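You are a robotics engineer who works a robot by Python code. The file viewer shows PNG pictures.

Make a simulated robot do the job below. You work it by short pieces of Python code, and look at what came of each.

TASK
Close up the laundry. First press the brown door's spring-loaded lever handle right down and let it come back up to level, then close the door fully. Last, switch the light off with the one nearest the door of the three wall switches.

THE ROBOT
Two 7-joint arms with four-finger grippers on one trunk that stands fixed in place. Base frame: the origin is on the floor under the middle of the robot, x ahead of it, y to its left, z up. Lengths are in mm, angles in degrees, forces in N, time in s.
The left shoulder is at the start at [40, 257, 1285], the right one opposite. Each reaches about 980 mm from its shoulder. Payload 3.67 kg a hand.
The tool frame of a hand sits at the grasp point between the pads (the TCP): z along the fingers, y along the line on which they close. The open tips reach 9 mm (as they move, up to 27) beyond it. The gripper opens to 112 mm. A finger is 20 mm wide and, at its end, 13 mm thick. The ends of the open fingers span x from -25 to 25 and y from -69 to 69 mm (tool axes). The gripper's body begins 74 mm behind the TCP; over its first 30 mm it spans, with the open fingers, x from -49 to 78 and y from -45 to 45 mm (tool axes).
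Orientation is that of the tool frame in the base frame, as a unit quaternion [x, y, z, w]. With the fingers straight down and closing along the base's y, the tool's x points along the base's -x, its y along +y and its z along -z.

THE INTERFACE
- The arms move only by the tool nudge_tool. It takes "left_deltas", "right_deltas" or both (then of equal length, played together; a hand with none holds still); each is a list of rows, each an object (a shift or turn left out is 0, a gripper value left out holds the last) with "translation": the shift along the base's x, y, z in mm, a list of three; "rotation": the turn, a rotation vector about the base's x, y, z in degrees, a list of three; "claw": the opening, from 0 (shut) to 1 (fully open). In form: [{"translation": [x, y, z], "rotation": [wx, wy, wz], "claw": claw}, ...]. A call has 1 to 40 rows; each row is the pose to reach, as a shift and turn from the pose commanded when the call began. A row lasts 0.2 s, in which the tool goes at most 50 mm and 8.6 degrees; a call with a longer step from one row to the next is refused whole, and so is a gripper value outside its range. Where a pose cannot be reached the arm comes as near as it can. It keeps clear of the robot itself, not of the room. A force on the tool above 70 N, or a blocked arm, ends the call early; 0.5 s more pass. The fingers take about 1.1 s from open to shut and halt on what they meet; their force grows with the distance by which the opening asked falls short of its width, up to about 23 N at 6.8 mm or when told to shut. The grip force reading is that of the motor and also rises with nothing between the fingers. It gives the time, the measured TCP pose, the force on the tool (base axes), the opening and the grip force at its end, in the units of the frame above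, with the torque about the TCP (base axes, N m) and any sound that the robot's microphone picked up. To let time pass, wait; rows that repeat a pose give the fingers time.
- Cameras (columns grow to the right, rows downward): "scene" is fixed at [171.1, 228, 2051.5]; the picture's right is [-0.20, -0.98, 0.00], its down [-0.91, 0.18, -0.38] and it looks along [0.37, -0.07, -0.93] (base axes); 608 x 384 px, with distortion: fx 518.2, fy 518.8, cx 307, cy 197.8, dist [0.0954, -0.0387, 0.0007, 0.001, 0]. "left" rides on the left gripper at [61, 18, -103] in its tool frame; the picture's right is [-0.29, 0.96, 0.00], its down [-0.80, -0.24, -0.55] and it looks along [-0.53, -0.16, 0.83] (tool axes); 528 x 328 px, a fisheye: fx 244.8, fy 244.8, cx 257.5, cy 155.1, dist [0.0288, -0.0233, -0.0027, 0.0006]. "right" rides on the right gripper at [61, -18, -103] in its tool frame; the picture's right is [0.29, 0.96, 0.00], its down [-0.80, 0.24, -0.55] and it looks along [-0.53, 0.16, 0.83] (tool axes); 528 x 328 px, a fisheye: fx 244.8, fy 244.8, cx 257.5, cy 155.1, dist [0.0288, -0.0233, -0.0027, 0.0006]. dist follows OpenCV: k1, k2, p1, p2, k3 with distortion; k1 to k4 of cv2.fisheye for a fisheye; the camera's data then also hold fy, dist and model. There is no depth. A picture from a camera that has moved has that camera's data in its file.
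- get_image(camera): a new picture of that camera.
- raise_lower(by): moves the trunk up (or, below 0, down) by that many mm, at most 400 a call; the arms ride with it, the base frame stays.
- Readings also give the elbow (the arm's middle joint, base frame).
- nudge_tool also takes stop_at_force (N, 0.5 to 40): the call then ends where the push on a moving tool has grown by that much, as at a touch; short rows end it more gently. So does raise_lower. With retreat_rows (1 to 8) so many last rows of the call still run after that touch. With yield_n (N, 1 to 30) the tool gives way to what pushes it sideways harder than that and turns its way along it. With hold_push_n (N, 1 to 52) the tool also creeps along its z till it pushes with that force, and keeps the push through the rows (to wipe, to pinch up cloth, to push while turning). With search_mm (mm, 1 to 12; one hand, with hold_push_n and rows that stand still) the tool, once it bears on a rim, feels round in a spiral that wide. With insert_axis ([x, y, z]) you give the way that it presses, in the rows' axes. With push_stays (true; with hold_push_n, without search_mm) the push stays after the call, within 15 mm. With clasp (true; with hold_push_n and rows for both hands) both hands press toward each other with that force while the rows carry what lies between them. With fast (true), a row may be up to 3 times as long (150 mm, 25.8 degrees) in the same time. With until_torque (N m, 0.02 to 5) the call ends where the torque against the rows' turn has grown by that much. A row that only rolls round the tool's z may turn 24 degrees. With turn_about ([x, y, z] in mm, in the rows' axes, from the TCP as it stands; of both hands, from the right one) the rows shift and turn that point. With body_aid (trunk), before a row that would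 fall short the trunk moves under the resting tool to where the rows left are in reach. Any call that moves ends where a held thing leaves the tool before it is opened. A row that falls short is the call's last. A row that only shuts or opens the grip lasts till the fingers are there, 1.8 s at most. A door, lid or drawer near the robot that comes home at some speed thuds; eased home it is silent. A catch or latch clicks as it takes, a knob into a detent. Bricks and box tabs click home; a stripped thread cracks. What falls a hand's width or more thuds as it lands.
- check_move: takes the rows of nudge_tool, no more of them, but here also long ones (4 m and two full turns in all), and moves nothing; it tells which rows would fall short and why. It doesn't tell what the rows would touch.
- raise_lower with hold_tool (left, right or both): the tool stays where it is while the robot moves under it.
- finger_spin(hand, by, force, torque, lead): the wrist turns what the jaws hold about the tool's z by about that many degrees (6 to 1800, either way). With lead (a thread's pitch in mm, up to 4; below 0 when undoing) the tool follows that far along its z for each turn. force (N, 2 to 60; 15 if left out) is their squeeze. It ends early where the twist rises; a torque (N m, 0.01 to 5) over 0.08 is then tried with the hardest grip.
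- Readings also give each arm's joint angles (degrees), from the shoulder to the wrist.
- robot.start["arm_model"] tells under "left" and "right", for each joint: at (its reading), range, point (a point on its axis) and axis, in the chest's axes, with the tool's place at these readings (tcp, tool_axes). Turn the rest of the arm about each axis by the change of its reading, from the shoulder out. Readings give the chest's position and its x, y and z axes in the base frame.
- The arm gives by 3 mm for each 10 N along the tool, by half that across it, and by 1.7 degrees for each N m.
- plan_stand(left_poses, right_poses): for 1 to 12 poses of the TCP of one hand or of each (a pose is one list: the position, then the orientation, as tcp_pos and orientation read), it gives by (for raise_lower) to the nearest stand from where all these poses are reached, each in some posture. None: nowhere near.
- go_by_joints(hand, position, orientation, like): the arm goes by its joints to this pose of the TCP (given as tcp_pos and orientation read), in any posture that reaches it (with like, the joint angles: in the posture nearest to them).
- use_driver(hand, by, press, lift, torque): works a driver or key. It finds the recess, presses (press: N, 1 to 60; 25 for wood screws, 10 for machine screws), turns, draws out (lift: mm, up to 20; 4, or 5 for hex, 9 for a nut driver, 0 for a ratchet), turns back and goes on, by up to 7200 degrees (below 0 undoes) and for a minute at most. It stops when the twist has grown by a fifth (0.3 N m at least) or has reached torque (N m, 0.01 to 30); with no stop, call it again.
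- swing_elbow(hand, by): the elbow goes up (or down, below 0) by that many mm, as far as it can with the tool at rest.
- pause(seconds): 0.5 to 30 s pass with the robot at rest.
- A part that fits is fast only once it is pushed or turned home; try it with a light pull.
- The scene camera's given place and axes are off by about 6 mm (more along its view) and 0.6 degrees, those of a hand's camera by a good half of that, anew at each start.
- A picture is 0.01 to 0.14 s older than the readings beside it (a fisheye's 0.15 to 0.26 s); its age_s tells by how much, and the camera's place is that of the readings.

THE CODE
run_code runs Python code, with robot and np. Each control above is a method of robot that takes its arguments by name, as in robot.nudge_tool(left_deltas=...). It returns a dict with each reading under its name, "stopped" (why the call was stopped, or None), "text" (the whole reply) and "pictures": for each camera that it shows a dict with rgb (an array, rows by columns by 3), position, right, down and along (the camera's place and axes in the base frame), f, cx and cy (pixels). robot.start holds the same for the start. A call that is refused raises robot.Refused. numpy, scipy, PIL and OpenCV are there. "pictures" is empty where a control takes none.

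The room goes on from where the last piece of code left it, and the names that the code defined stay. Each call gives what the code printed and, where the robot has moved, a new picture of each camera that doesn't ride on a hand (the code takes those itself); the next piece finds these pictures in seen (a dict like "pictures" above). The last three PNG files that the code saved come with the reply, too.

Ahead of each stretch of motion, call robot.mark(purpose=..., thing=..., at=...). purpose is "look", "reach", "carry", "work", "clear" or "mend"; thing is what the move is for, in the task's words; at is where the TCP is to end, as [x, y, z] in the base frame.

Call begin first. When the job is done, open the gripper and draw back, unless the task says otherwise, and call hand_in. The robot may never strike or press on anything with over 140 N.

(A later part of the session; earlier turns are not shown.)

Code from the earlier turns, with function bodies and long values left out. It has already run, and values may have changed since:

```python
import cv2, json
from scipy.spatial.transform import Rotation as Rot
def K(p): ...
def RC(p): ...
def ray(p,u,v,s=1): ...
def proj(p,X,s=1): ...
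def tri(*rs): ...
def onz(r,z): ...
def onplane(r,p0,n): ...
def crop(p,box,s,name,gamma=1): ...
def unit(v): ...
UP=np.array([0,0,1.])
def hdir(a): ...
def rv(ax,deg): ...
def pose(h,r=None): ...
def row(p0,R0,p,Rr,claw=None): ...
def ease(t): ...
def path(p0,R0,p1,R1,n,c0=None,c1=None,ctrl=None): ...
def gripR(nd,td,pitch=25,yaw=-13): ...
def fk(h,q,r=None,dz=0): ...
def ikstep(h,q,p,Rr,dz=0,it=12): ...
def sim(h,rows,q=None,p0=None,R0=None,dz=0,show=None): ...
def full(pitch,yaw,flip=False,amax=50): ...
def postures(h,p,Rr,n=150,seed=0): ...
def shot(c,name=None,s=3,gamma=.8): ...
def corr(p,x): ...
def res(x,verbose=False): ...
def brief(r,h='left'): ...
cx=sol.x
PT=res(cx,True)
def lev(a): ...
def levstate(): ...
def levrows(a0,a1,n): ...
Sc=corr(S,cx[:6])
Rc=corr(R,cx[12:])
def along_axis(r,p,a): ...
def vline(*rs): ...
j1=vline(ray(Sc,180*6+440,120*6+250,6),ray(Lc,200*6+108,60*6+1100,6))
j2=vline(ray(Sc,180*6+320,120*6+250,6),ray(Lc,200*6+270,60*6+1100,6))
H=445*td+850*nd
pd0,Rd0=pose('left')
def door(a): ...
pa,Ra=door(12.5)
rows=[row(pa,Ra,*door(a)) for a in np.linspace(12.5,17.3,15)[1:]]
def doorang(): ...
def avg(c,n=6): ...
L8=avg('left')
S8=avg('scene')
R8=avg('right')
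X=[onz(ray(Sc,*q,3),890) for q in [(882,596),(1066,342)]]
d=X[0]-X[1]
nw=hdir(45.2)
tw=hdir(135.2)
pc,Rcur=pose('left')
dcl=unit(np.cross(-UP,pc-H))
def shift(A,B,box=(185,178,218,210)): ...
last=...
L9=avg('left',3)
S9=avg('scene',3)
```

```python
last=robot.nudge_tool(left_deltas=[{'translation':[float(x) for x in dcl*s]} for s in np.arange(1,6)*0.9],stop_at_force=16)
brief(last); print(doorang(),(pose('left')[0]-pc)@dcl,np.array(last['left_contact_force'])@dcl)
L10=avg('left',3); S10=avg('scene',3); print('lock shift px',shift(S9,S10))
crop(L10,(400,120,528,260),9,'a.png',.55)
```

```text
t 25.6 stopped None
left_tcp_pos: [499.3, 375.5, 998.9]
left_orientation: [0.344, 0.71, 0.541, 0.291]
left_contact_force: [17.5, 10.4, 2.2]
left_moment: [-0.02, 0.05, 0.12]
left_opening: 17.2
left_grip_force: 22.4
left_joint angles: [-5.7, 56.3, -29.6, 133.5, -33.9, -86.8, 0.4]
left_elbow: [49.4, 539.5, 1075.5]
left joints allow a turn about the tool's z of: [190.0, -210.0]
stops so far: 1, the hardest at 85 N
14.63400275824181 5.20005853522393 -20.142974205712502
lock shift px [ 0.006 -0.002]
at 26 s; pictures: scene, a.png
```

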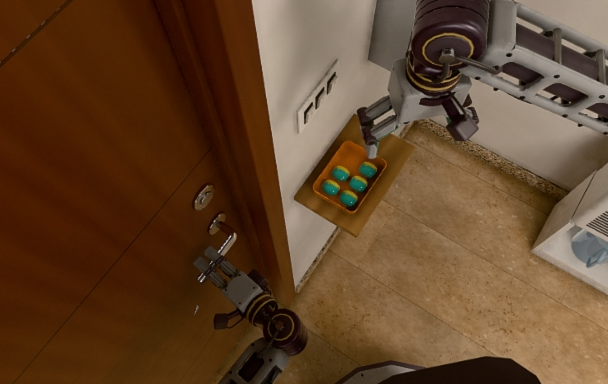

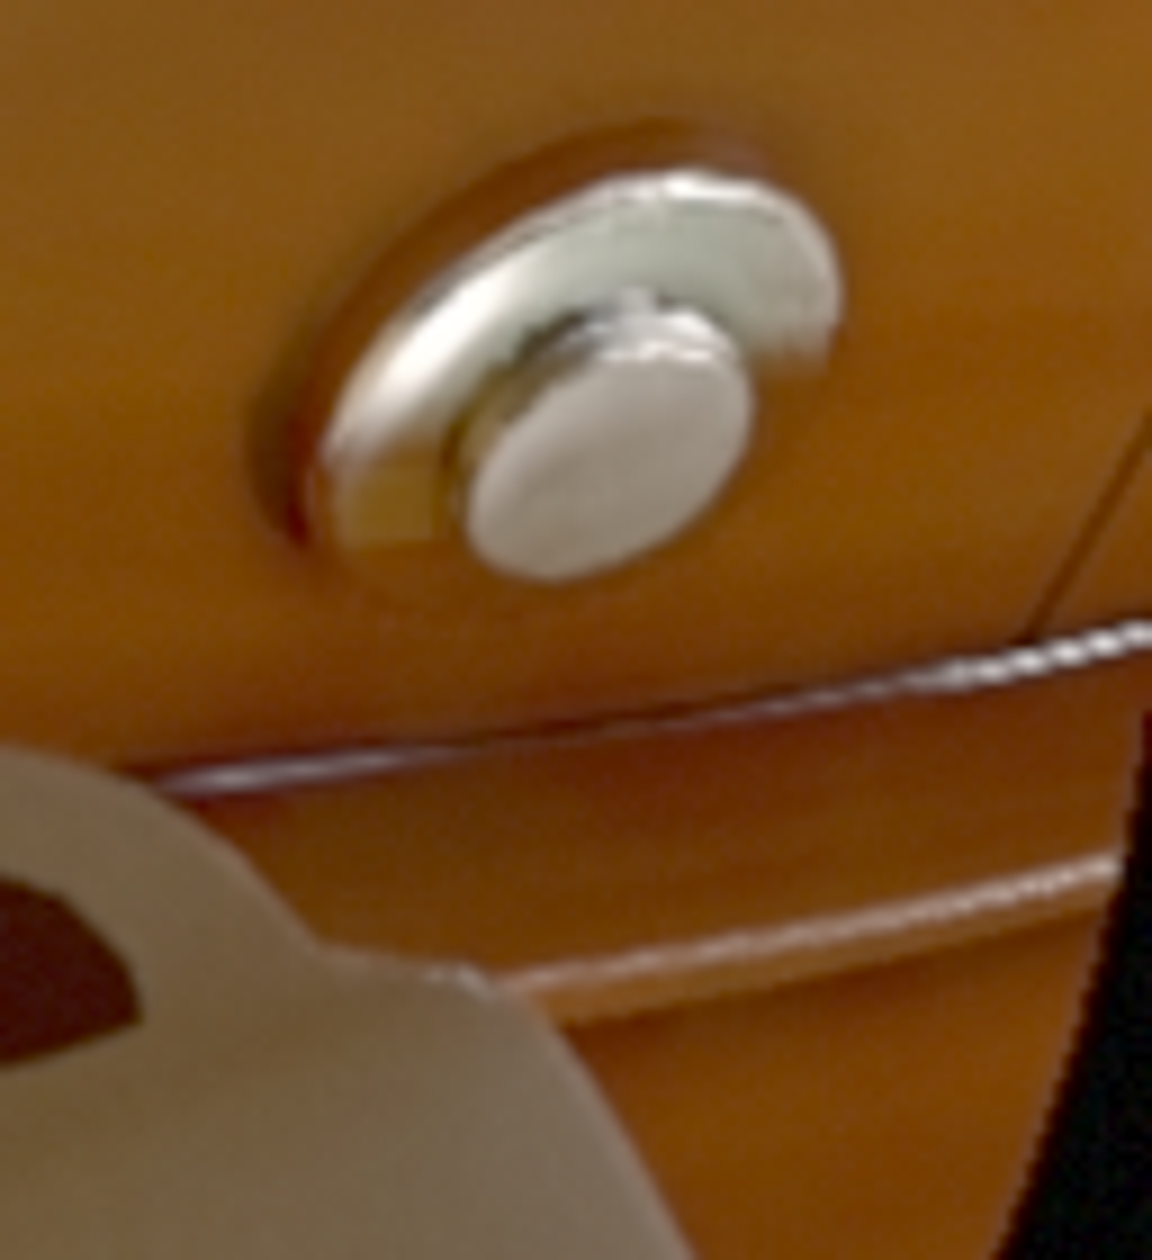

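```python
pm,Rm=pose('left'); zt=Rm.apply([0,0,1])
rel=[{'translation':[float(x) for x in -dcl*s]} for s in (3.5,7)]
rel+=[{'translation':[float(x) for x in -dcl*7],'claw':c} for c in (0.45,)]
b0=pm-dcl*7; end=pm-100*zt-45*UP; ctrl=pm-85*zt
for s in np.linspace(0,1,8)[1:]:
    s=ease(s); p=(1-s)**2*b0+2*s*(1-s)*ctrl+s*s*end
    rel.append(row(pm,Rm,p,Rm,0.45)); print(Rm.inv().apply(p-pm))
chk=robot.check_move(left_deltas=rel)['text']; print(chk)
if chk=='every row is in reach':
    robot.mark(purpose='clear',thing="door's lever handle",at=[float(x) for x in end+9*dcl])
    last=robot.nudge_tool(left_deltas=rel)
    brief(last)
    L11=shot('left','a.png',gamma=.6); S11=avg('scene',6); print('lock shift px',shift(S10,S11))
    R11=avg('right',8)
    crop(S11,(290,55,345,140),14,'b.png');crop(R11,(230,165,320,235),14,'c.png')
```

```text
[  0.273   0.974 -10.556]
[  0.288  -1.559 -32.499]
[  0.421  -6.766 -53.84 ]
[  0.693 -14.826 -70.868]
[  1.079 -24.944 -81.907]
[  1.501 -35.358 -87.32 ]
[  1.846 -43.588 -88.969]
every row is in reach
t 28.3 stopped None
left_tcp_pos: [413.7, 310.2, 979.2]
left_orientation: [0.347, 0.709, 0.54, 0.293]
left_contact_force: [0.6, 0.3, 0.7]
left_moment: [-0.02, 0.0, -0.02]
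left_opening: 50.8
left_grip_force: 0.0
left_joint angles: [-11.9, 51.7, -40.0, 139.5, -48.9, -94.7, 1.4]
left_elbow: [15.7, 519.4, 1049.5]
left joints allow a turn about the tool's z of: [190.0, -190.0]
stops so far: 1, the hardest at 85 N
lock shift px [-0.063  0.034]
at 28 s; pictures: scene, a.png, b.png, c.png
```

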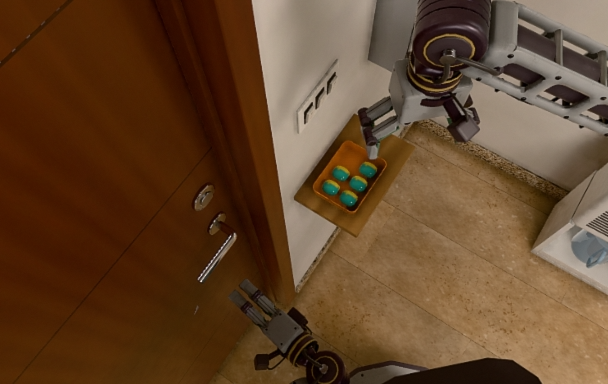

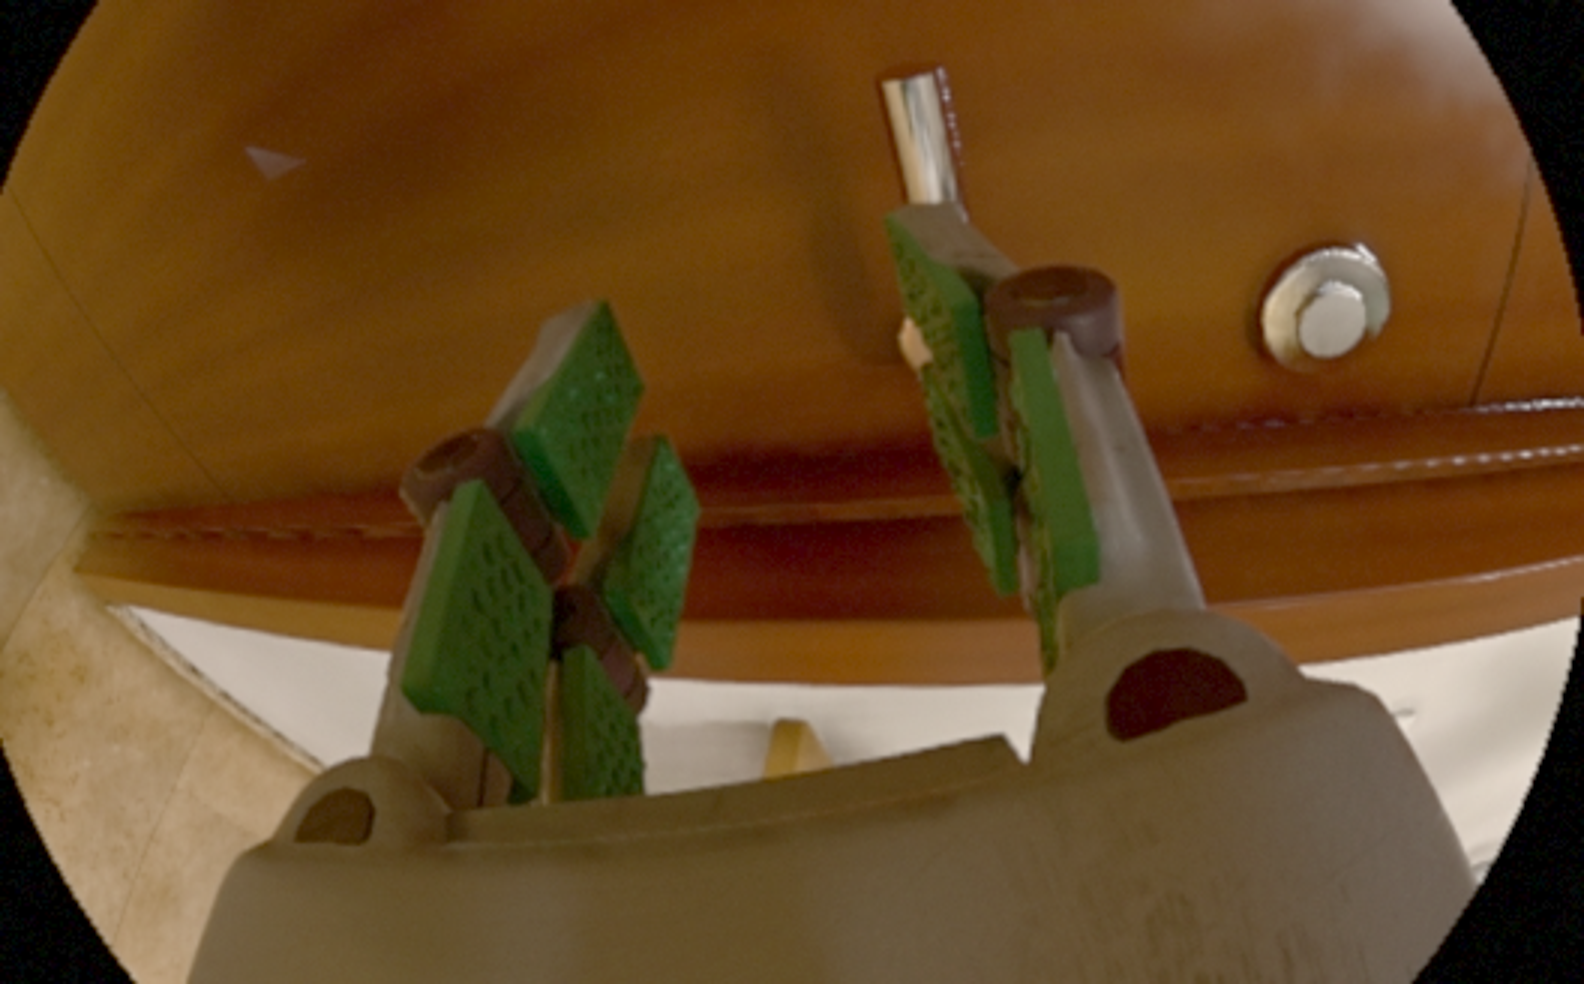

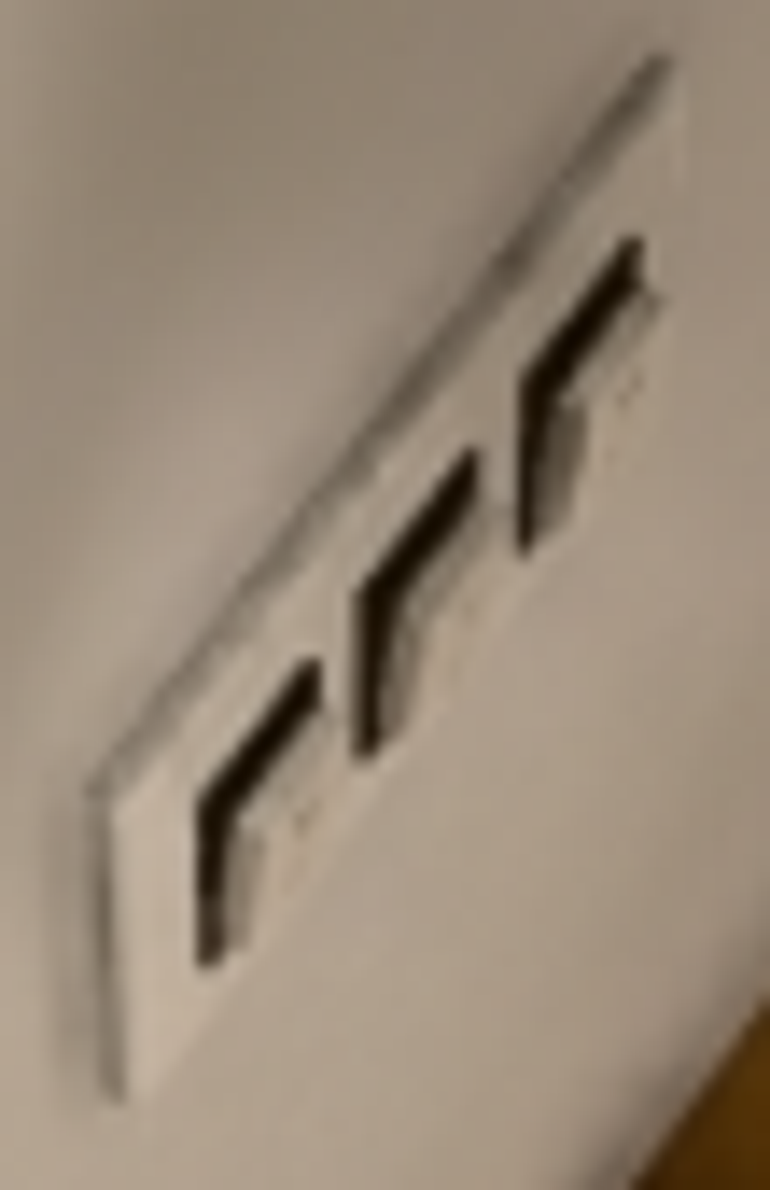

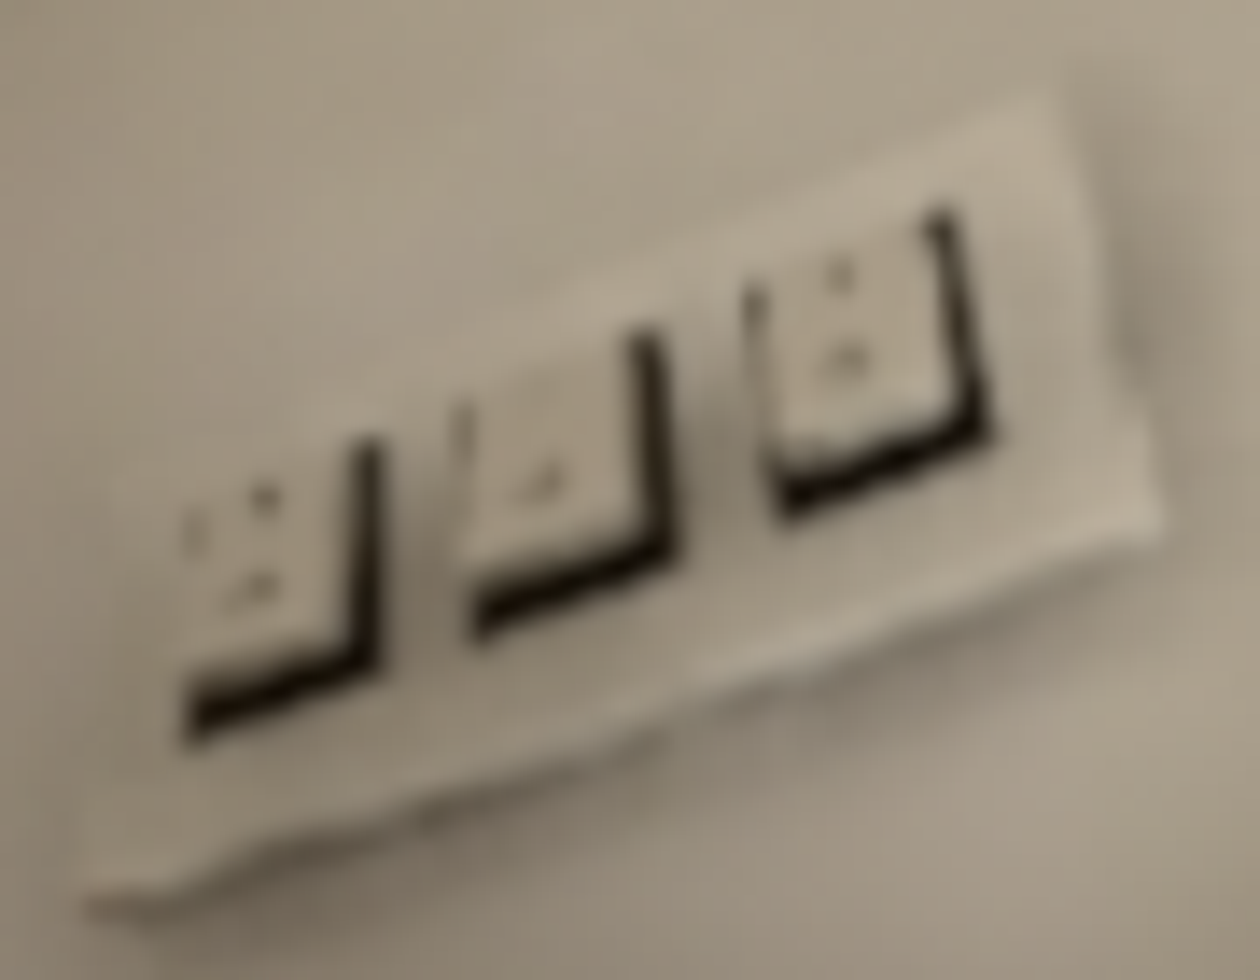

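```python
Rc11=corr(R11,cx[12:])
def sS(u,v): return ray(Sc,290*14+u,55*14+v,14)
def sR(u,v): return ray(Rc11,230*14+u,165*14+v,14)
def W(X): return np.array([X@tw,X@nw,X[2]]).round(1)
for nme,a,b in [('1 TL',(197,797),(995,440)),('1 TR',(318,652),(783,525)),('1 BL',(203,972),(950,200)),('2 TL',(355,592),(680,560)),('2 TR',(477,442),(470,645)),('2 BL',(358,762),(660,325)),('3 TL',(520,375),(382,675)),('3 TR',(640,230),(183,750)),('O1',(306,820),(845,360)),('O3',(630,392),(252,592)),('rk1 TL',(262,835),(940,395)),('rk3 TL',(588,412),(335,625))]:
    X,e=tri(sS(*a),sR(*b)); print(nme,X,W(X),e)
print(W(np.r_[j1,0]),[W(PT[k]) for k in ['pl1','pl2','pl3','sh1','sh2','sh4']])
print('casing outer',W(onplane(ray(Sc,800,300,3),586*nw,nw)),W(onplane(ray(Rc,1040,480,3),586*nw,nw)))
print('box',[ (W(tri(ray(Sc,*a,3),ray(Rc,*b,3))[0]),tri(ray(Sc,*a,3),ray(Rc,*b,3))[1]) for a,b in [((1104,178),(573,588)),((1104,178),(505,511))]])
print(last['right_tcp_pos'],last['right_joint angles'])
```

```text
1 TL [ 687.915  139.337 1216.59 ] [-389.9  583.6 1216.6] [0.7, 0.7]
1 TR [ 705.528  119.324 1218.705] [-416.5  581.8 1218.7] [0.6, 0.6]
1 BL [ 687.123  139.212 1172.901] [-389.5  583.  1172.9] [0.6, 0.6]
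2 TL [ 717.631  111.573 1214.057] [-430.6  584.8 1214.1] [0.2, 0.2]
2 TR [ 735.702   90.901 1217.107] [-458.   582.9 1217.1] [0.3, 0.3]
2 BL [ 716.941  111.077 1172.206] [-430.5  584.  1172.2] [0.1, 0.1]
3 TL [ 746.083   82.716 1215.242] [-471.1  584.4 1215.2] [0.1, 0.1]
3 TR [ 763.836   62.14  1218.015] [-498.2  582.3 1218. ] [0.2, 0.2]
O1 [ 691.178  123.738 1202.494] [-403.2  574.8 1202.5] [0.3, 0.3]
O3 [ 748.315   66.335 1203.456] [-484.2  574.4 1203.5] [0.2, 0.2]
rk1 TL [ 683.117  131.33  1214.579] [-392.2  574.5 1214.6] [0.6, 0.6]
rk3 TL [ 738.507   74.756 1215.533] [-471.3  573.4 1215.5] [0.5, 0.5]
[-238.2  584.8    0. ] [array([-373.5,  585.2, 1158.2]), array([-373.7,  585.5, 1237.3]), array([-513.8,  587.2, 1232.2]), array([-342.7,  586.2,  889.1]), array([-346.8,  410.3,  880.2]), array([-619.4,  582.9,  900.4])]
casing outer [-295.2  586.  1376.2] [-297.2  586.  1173.4]
box [(array([-657. ,  587.9, 1077.4]), [1.5, 1.5]), (array([-1090.7,   759.6,   498.1]), [22.4, 22.4])]
[507.4, 14.1, 1404.6] [118.1, 14.1, -77.9, 74.8, -66.7, 114.0, -111.3]
at 28 s; pictures: none, as the robot has not moved
```

```python
pit=np.radians(28)
zt=nw*np.cos(pit)-UP*np.sin(pit); xt=-nw*np.sin(pit)-UP*np.cos(pit)
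Rs=Rot.from_matrix(np.array([xt,np.cross(zt,xt),zt]).T)
C=-403.3*tw+575*nw+1206.5*UP; tipo=np.array([-24.5,0,25.5])
Tc=C-Rs.apply(tipo); preS=Tc-60*nw+10*UP
pr,Rr=pose('right')
rowsS=path(pr,Rr,preS,Rs,13,1,0.45,ctrl=preS-70*nw+50*UP)
print(preS,robot.check_move(right_deltas=rowsS+[row(pr,Rr,Tc+12*nw,Rs)])['text'])
sim('right',rowsS+[row(pr,Rr,Tc+12*nw,Rs)])
```

```text
[ 625.087   57.112 1206.839] every row is in reach
1 [ 117.   15.  -78.   77.  -69.  111. -113.] err 0.0 el [ 347. -320. 1446.] wr [ 504.    9. 1612.]
2 [ 115.   18.  -79.   82.  -72.  107. -115.] err 0.0 el [ 349. -335. 1437.] wr [ 498.    3. 1594.]
3 [ 114.   20.  -79.   87.  -76.  101. -117.] err 0.0 el [ 350. -351. 1425.] wr [ 492.   -6. 1571.]
4 [ 111.   23.  -79.   92.  -81.   96. -120.] err 0.0 el [ 350. -368. 1412.] wr [ 486.  -15. 1545.]
5 [ 109.   26.  -80.   97.  -86.   89. -122.] err 0.0 el [ 349. -385. 1397.] wr [ 480.  -26. 1516.]
6 [ 107.   29.  -81.  101.  -91.   83. -125.] err 0.0 el [ 348. -401. 1381.] wr [ 476.  -36. 1486.]
7 [ 104.   32.  -82.  105.  -97.   76. -127.] err 0.0 el [ 345. -416. 1365.] wr [ 473.  -46. 1455.]
8 [ 101.   34.  -83.  108. -103.   69. -129.] err 0.0 el [ 343. -428. 1349.] wr [ 472.  -56. 1424.]
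9 [  99.   36.  -84.  110. -109.   62. -131.] err 0.0 el [ 340. -437. 1333.] wr [ 472.  -64. 1394.]
10 [  96.   37.  -85.  111. -114.   55. -133.] err 0.0 el [ 338. -444. 1319.] wr [ 475.  -71. 1368.]
11 [  94.   38.  -86.  111. -119.   49. -134.] err 0.0 el [ 336. -449. 1306.] wr [ 479.  -76. 1344.]
12 [  92.   38.  -86.  111. -123.   44. -135.] err 0.0 el [ 335. -451. 1295.] wr [ 483.  -79. 1325.]
13 [  90.   39.  -87.  111. -127.   41. -136.] err 0.0 el [ 335. -452. 1287.] wr [ 487.  -82. 1311.]
14 [  90.   28.  -88.   97. -126.   38. -139.] err 0.0 el [ 366. -392. 1284.] wr [ 538.  -31. 1301.]
at 28 s; pictures: scene
```

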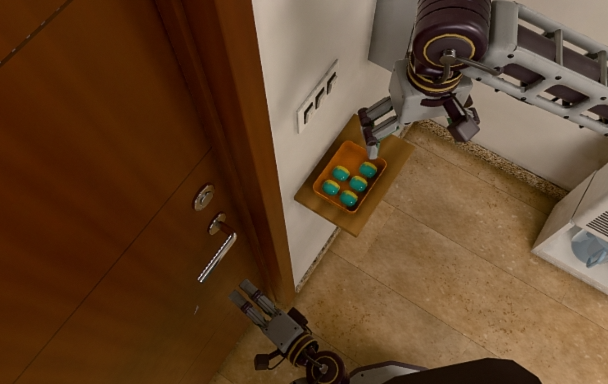

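```python
rowsS=path(pr,Rr,preS,Rs,13,1,0.35,ctrl=preS-70*nw+50*UP)
robot.mark(purpose='reach',thing="wall switch nearest the door",at=[float(x) for x in preS])
last=robot.nudge_tool(right_deltas=rowsS)
brief(last,'right')
R12=avg('right',4); S12=avg('scene',3)
crop(R12,(0,0,528,328),3,'a.png'); crop(S12,(280,40,400,160),8,'b.png')
print(proj(corr(R12,cx[12:]),[C,C-41*tw],3))
crop(R12,(190,70,340,180),9,'c.png')
```

```text
t 32.1 stopped None
right_tcp_pos: [622.6, 58.2, 1207.1]
right_orientation: [-0.331, 0.79, 0.199, 0.476]
right_contact_force: [0.2, -0.9, 0.7]
right_moment: [-0.03, 0.0, -0.03]
right_opening: 39.1
right_grip_force: 0.0
right_joint angles: [97.3, 39.4, -93.8, 112.2, -126.6, 37.2, -130.9]
right_elbow: [330.7, -453.7, 1320.5]
right joints allow a turn about the tool's z of: [360.0, -110.0]
stops so far: 1, the hardest at 85 N
[[726.353 410.53 ]
 [589.052 375.43 ]]
at 32 s; pictures: scene, a.png, b.png, c.png
```

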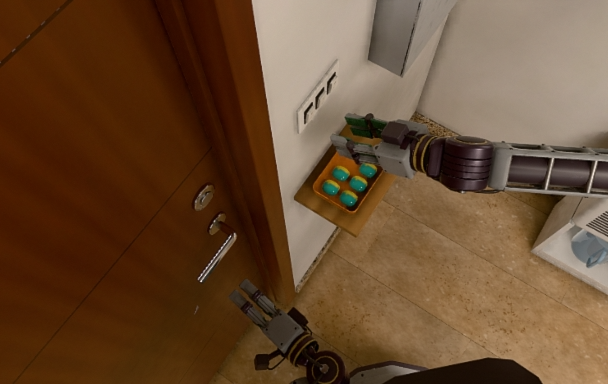

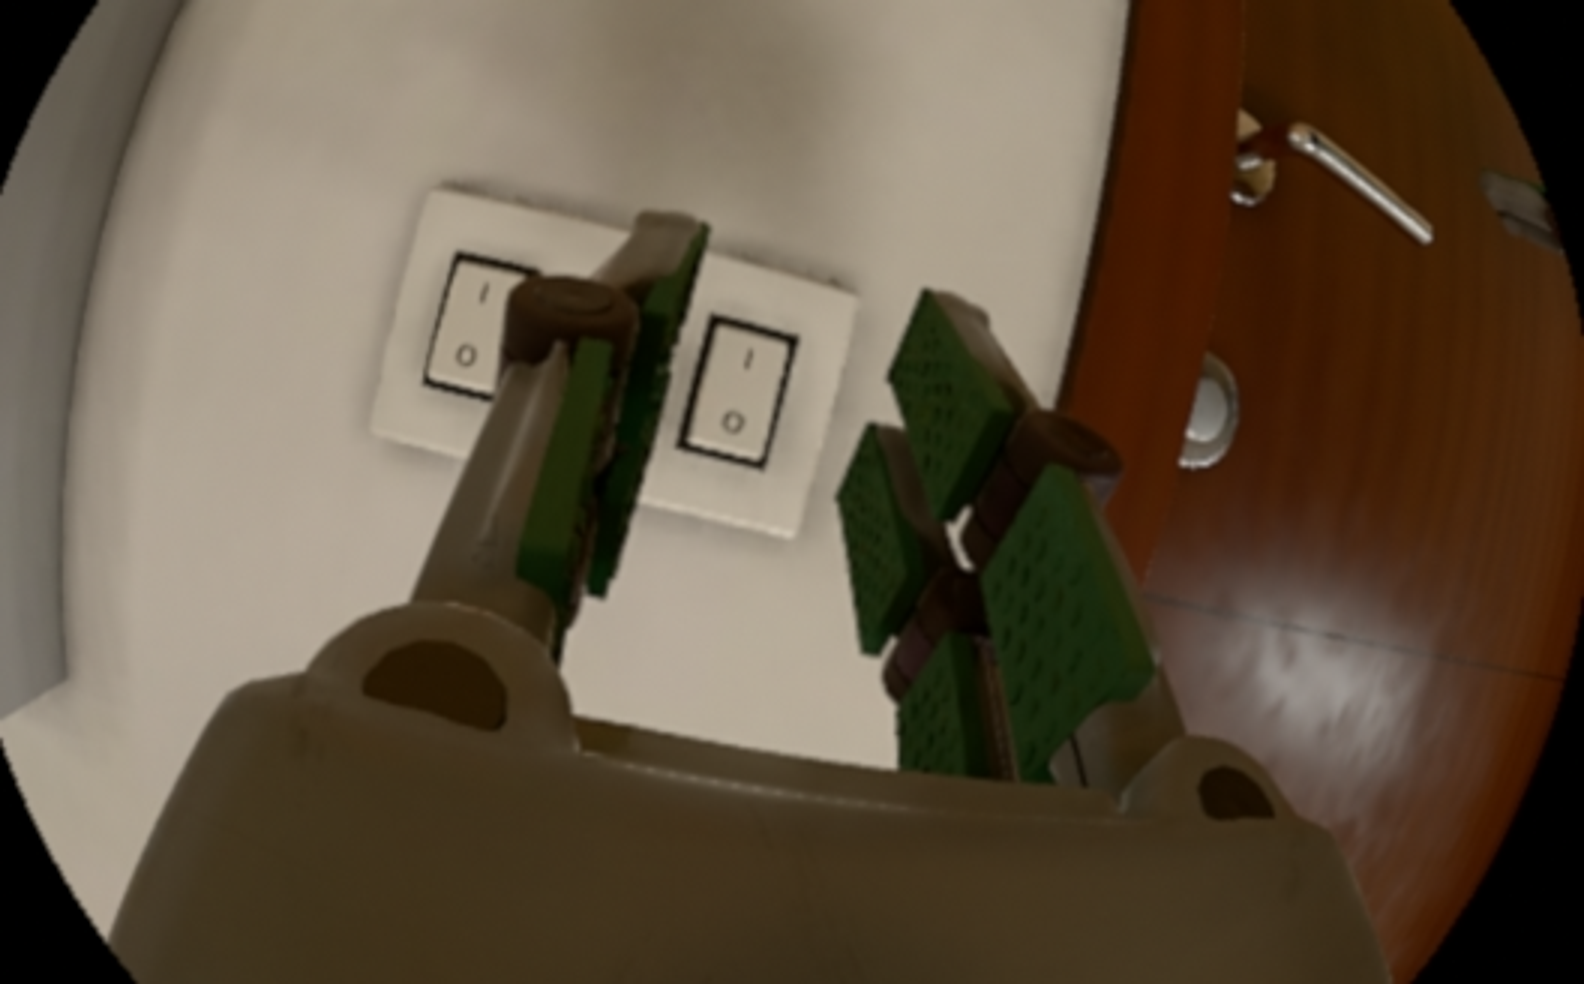

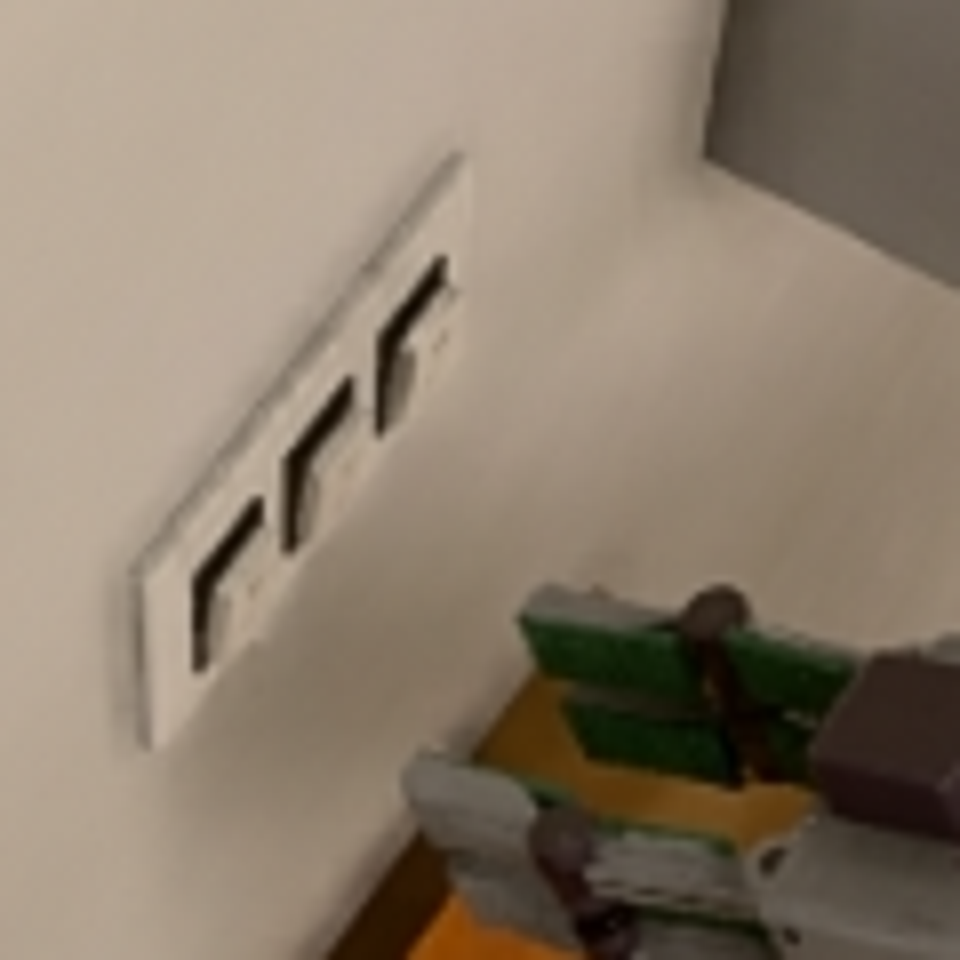

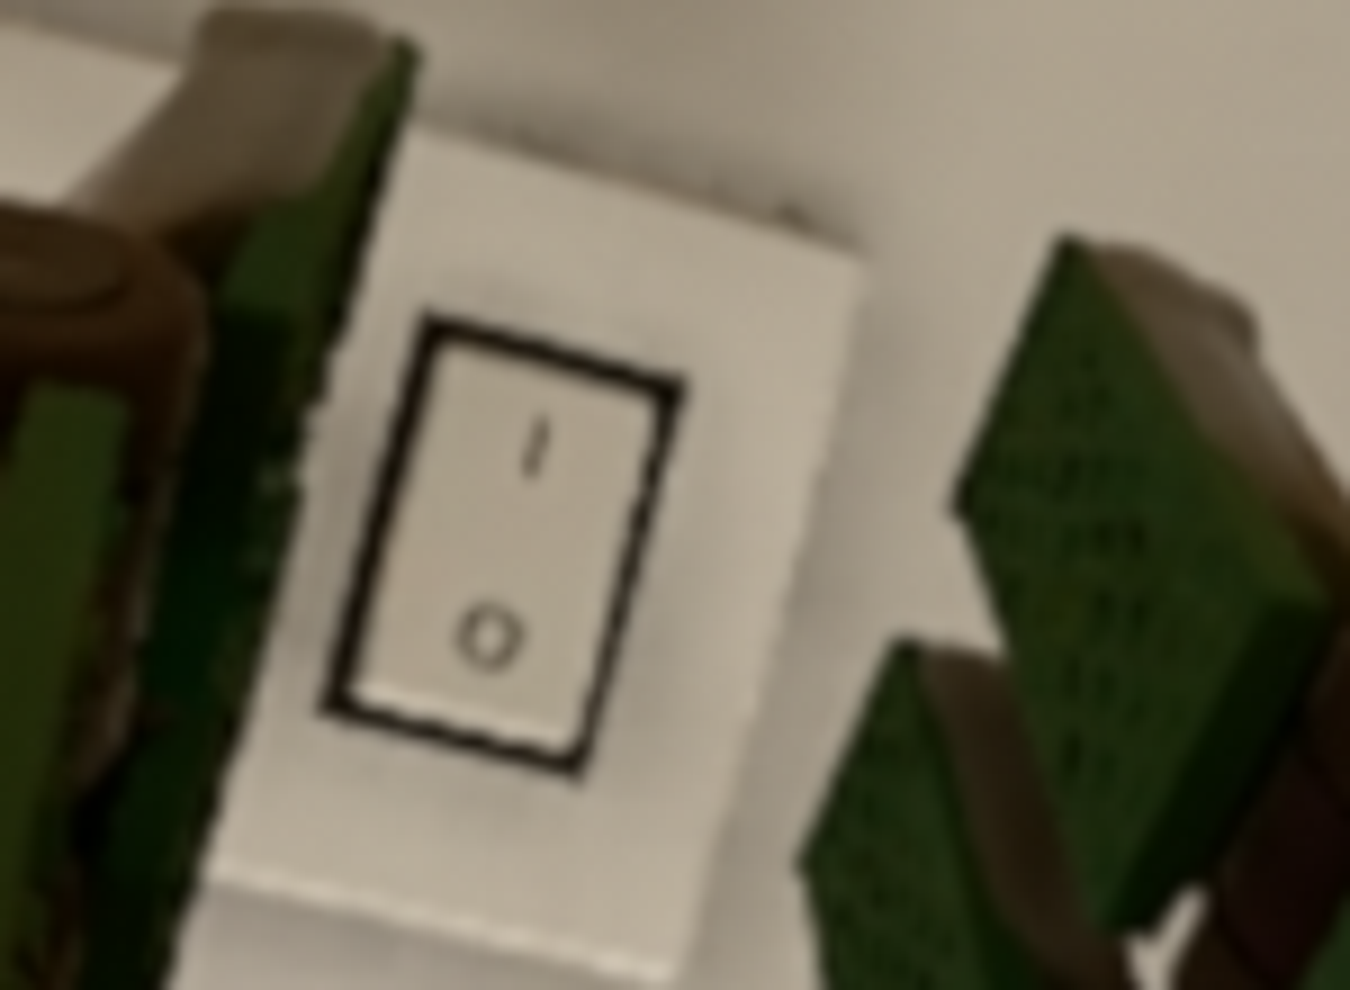

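```python
Rc12=corr(R12,cx[12:])
def sN(u,v): return ray(Rc12,190*9+u,70*9+v,9)
for nme,a,b,c in [('1 TL',(197,797),(995,440),(582,783)),('1 TR',(318,652),(783,525),(318,712)),('1 BL',(203,972),(950,200),(690,378)),('O1',(306,820),(845,360),(490,637))]:
    X,e=tri(sS(*a),sR(*b),sN(*c)); X2,e2=tri(sR(*b),sN(*c)); print(nme,W(X),e,W(X2),e2)
print('I',W(tri(sR(842,275),sN(537,447))[0]))
print('top edge',W(onplane(sN(465,705),574*nw,nw)),'bottom',W(onplane(sN(555,375),579*nw,nw)))
p12,Q12=pose('right'); ya=Q12.apply([0,1,0])
for q in [(1058,232),(950,510),(893,640),(798,868)]: print(Q12.inv().apply(onplane(sN(*q),p12+ya*19.5,ya)-p12))
print(proj(Sc,[p12+Q12.apply([-25,y,24]) for y in (-19.5,19.5)],8)-[280*8,40*8])
print(W(p12),W(preS),np.degrees((Q12*Rs.inv()).as_rotvec()))
```

```text
1 TL [-388.   581.  1220.9] [1.4, 1.6, 0.8] [-387.9  578.6 1221.2] [0.3, 0.3]
1 TR [-415.3  580.5 1220.8] [0.9, 0.8, 0.6] [-415.   579.3 1220.8] [0.2, 0.2]
1 BL [-387.5  580.  1178.6] [1.4, 1.8, 0.7] [-387.7  577.1 1179.6] [0.2, 0.2]
O1 [-401.   571.6 1208.4] [1.5, 1.7, 0.8] [-401.4  569.2 1209.1] [0.3, 0.3]
I [-401.3  572.5 1190.5]
top edge [-401.3  574.  1216.2] bottom [-400.6  579.  1182.8]
[24.572 19.5   24.918]
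[ 5.242 19.5   23.691]
[-5.139 19.5   24.241]
[-24.31   19.5    23.882]
[[518.289 624.623]
 [428.387 749.256]]
[-400.8  480.  1207.1] [-403.3  481.  1206.8] [ 0.06  -0.115  0.242]
at 32 s; pictures: none, as the robot has not moved
```

```python
C=-401.3*tw+570*nw+1211.5*UP; tipo=np.array([-24.5,0,25.])
Tc=C-Q12.apply(tipo)
robot.mark(purpose='reach',thing="wall switch nearest the door",at=[float(x) for x in Tc-10*nw])
rows=path(p12,Q12,Tc-10*nw,Q12,5,0.35,0)
for r_,c in zip(rows,[.2,.08,0,0,0]): r_['claw']=c
last=robot.nudge_tool(right_deltas=rows)
pp,Qp=pose('right'); print(W(pp+Qp.apply(tipo)),last['right_opening'],last['right_contact_force'],last['stopped'])
err=C-(pp+Qp.apply(tipo)); dn=err@nw; side=err-dn*nw
robot.mark(purpose='work',thing="wall switch nearest the door",at=[float(x) for x in Tc+4*nw])
rows=[{'translation':[float(x) for x in side*min(1,i/3)+nw*(dn+10)*i/8]} for i in range(1,9)]
last=robot.nudge_tool(right_deltas=rows,stop_at_force=8)
brief(last,'right'); pp,Qp=pose('right'); print(W(pp+Qp.apply(tipo)))
R13=avg('right',3); S13=avg('scene',3)
crop(R13,(0,0,528,328),3,'a.png'); crop(S13,(280,40,400,160),8,'b.png')
```

```text
[-404.4  558.7 1210.8] 0.0 [0.4, 0.5, 0.0] None
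t 35.9 stopped stopped in row 8 (right hand): the force on the tool changed by as much as was asked; the commanded pose now lies on the row's line, as far along as the tool got
right_tcp_pos: [665.6, 102.3, 1201.7]
right_orientation: [-0.332, 0.791, 0.198, 0.475]
right_contact_force: [-2.3, -2.8, 0.2]
right_moment: [0.02, -0.02, 0.02]
right_opening: 0.0
right_grip_force: 15.7
right_joint angles: [96.4, 29.8, -93.9, 100.4, -124.8, 35.3, -133.4]
right_elbow: [358.2, -402.1, 1319.8]
right joints allow a turn about the tool's z of: [320.0, -110.0]
heard: click
stops so far: 1, the hardest at 85 N
stopped in row 8 (right hand): the force on the tool changed by as much as was asked; the commanded pose now lies on the row's line, as far along as the tool got
[-400.   575.2 1211.5]
at 36 s; pictures: scene, a.png, b.png
```

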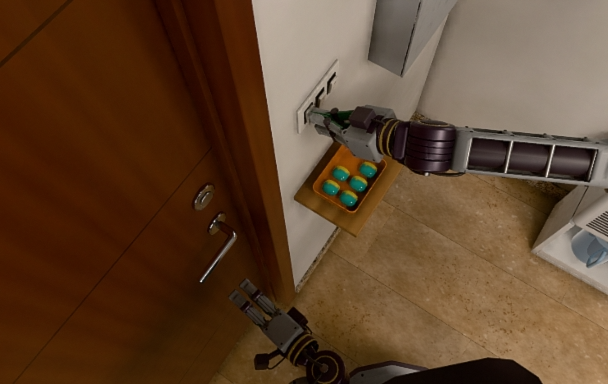

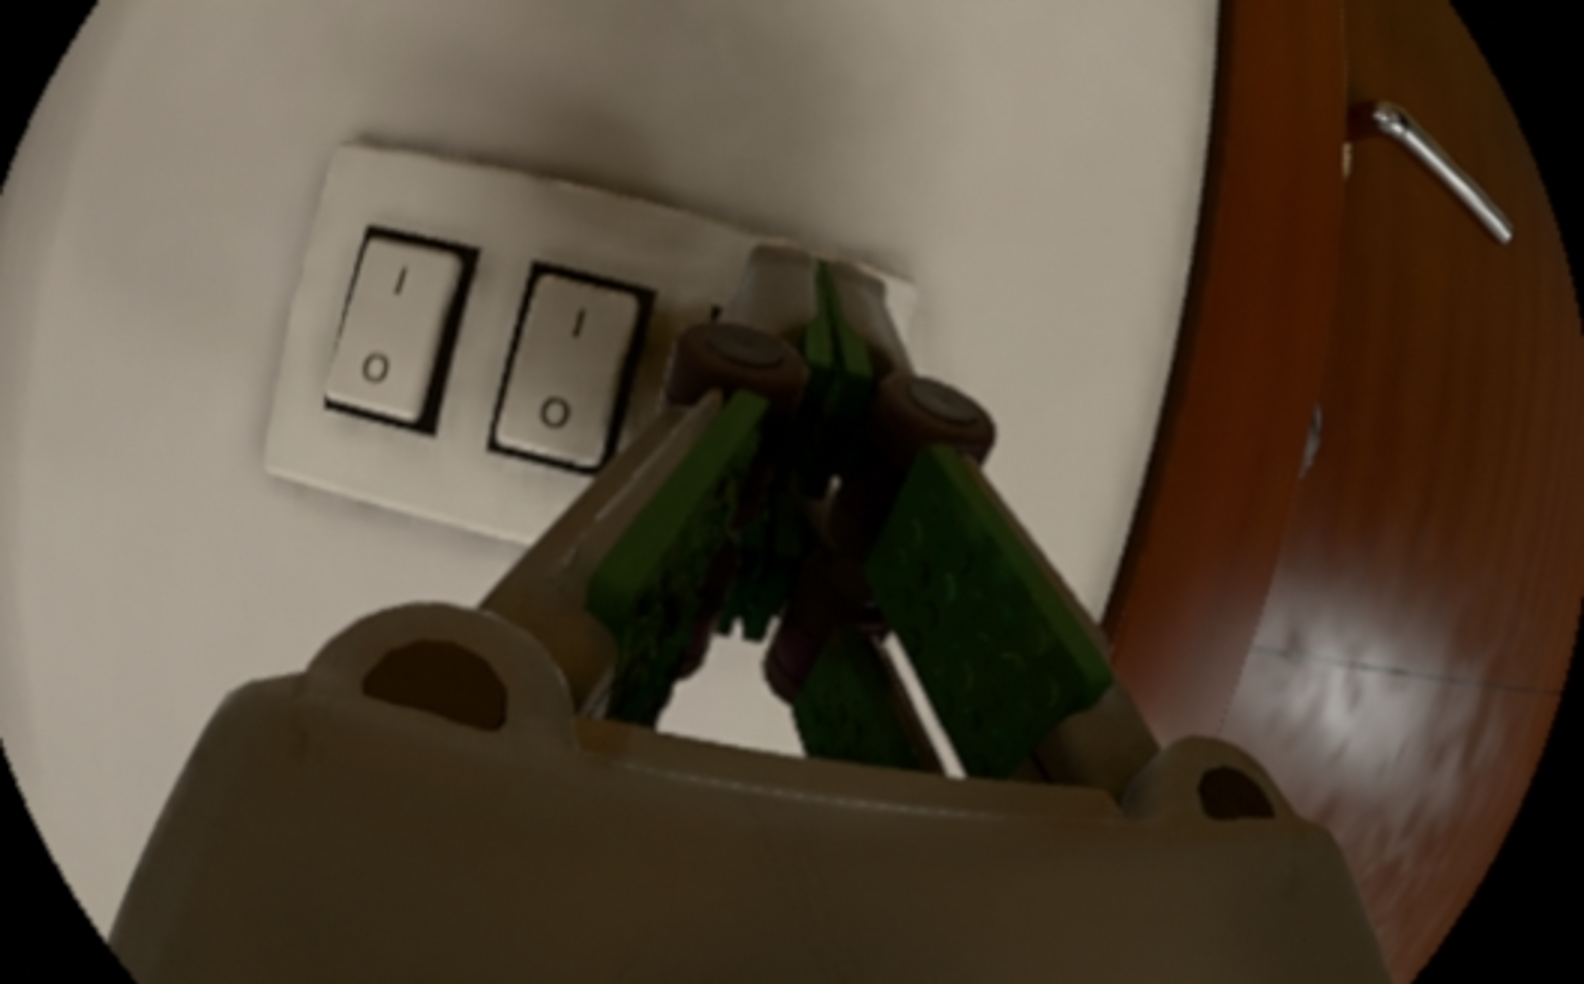

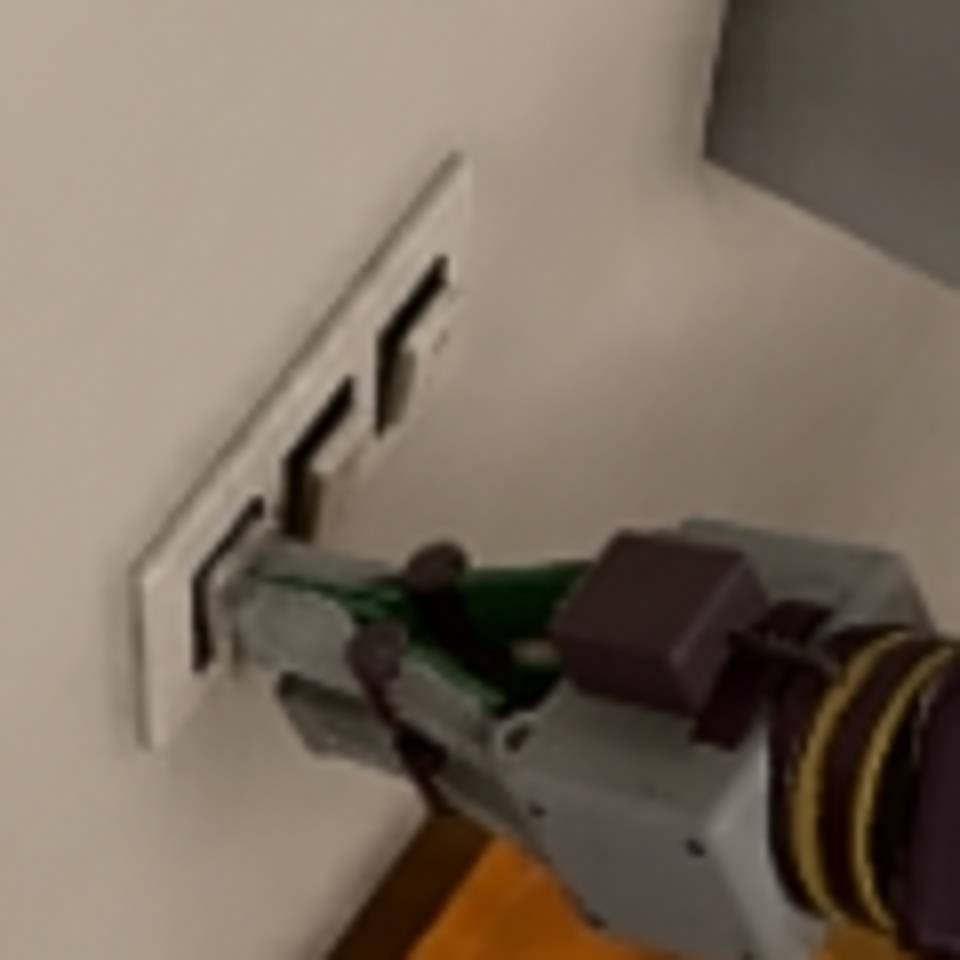

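```python
pp,Qp=pose('right'); end=pp-130*nw+15*UP
rows=path(pp,Qp,end,Qp,8)
for r_,c in zip(rows,[0,0,.15,.35,.55,.75,.9,1]): r_['claw']=c
robot.mark(purpose='clear',thing="wall switch nearest the door",at=[float(x) for x in end])
last=robot.nudge_tool(right_deltas=rows)
brief(last,'right')
R14=avg('right',4); S14=avg('scene',6); L14=avg('left',3)
print('door shift px',shift(S10,S14),'brightness',S12['rgb'].mean(),S14['rgb'].mean())
crop(R14,(0,0,528,328),3,'a.png',.8); crop(S14,(290,55,345,140),14,'b.png'); crop(L14,(0,0,528,328),3,'c.png',.6)
```

```text
t 38.0 stopped None
right_tcp_pos: [574.0, 12.7, 1217.2]
right_orientation: [-0.329, 0.791, 0.197, 0.477]
right_contact_force: [0.2, 0.2, -1.0]
right_moment: [0.01, 0.01, 0.03]
right_opening: 111.9
right_grip_force: 0.0
right_joint angles: [97.9, 49.3, -92.2, 123.4, -126.1, 39.5, -130.6]
right_elbow: [292.1, -502.4, 1319.3]
right joints allow a turn about the tool's z of: [360.0, -110.0]
stops so far: 1, the hardest at 85 N
door shift px [-0.081 -0.057] brightness 75.89172720211988 69.68940220288133
at 38 s; pictures: scene, a.png, b.png, c.png
```

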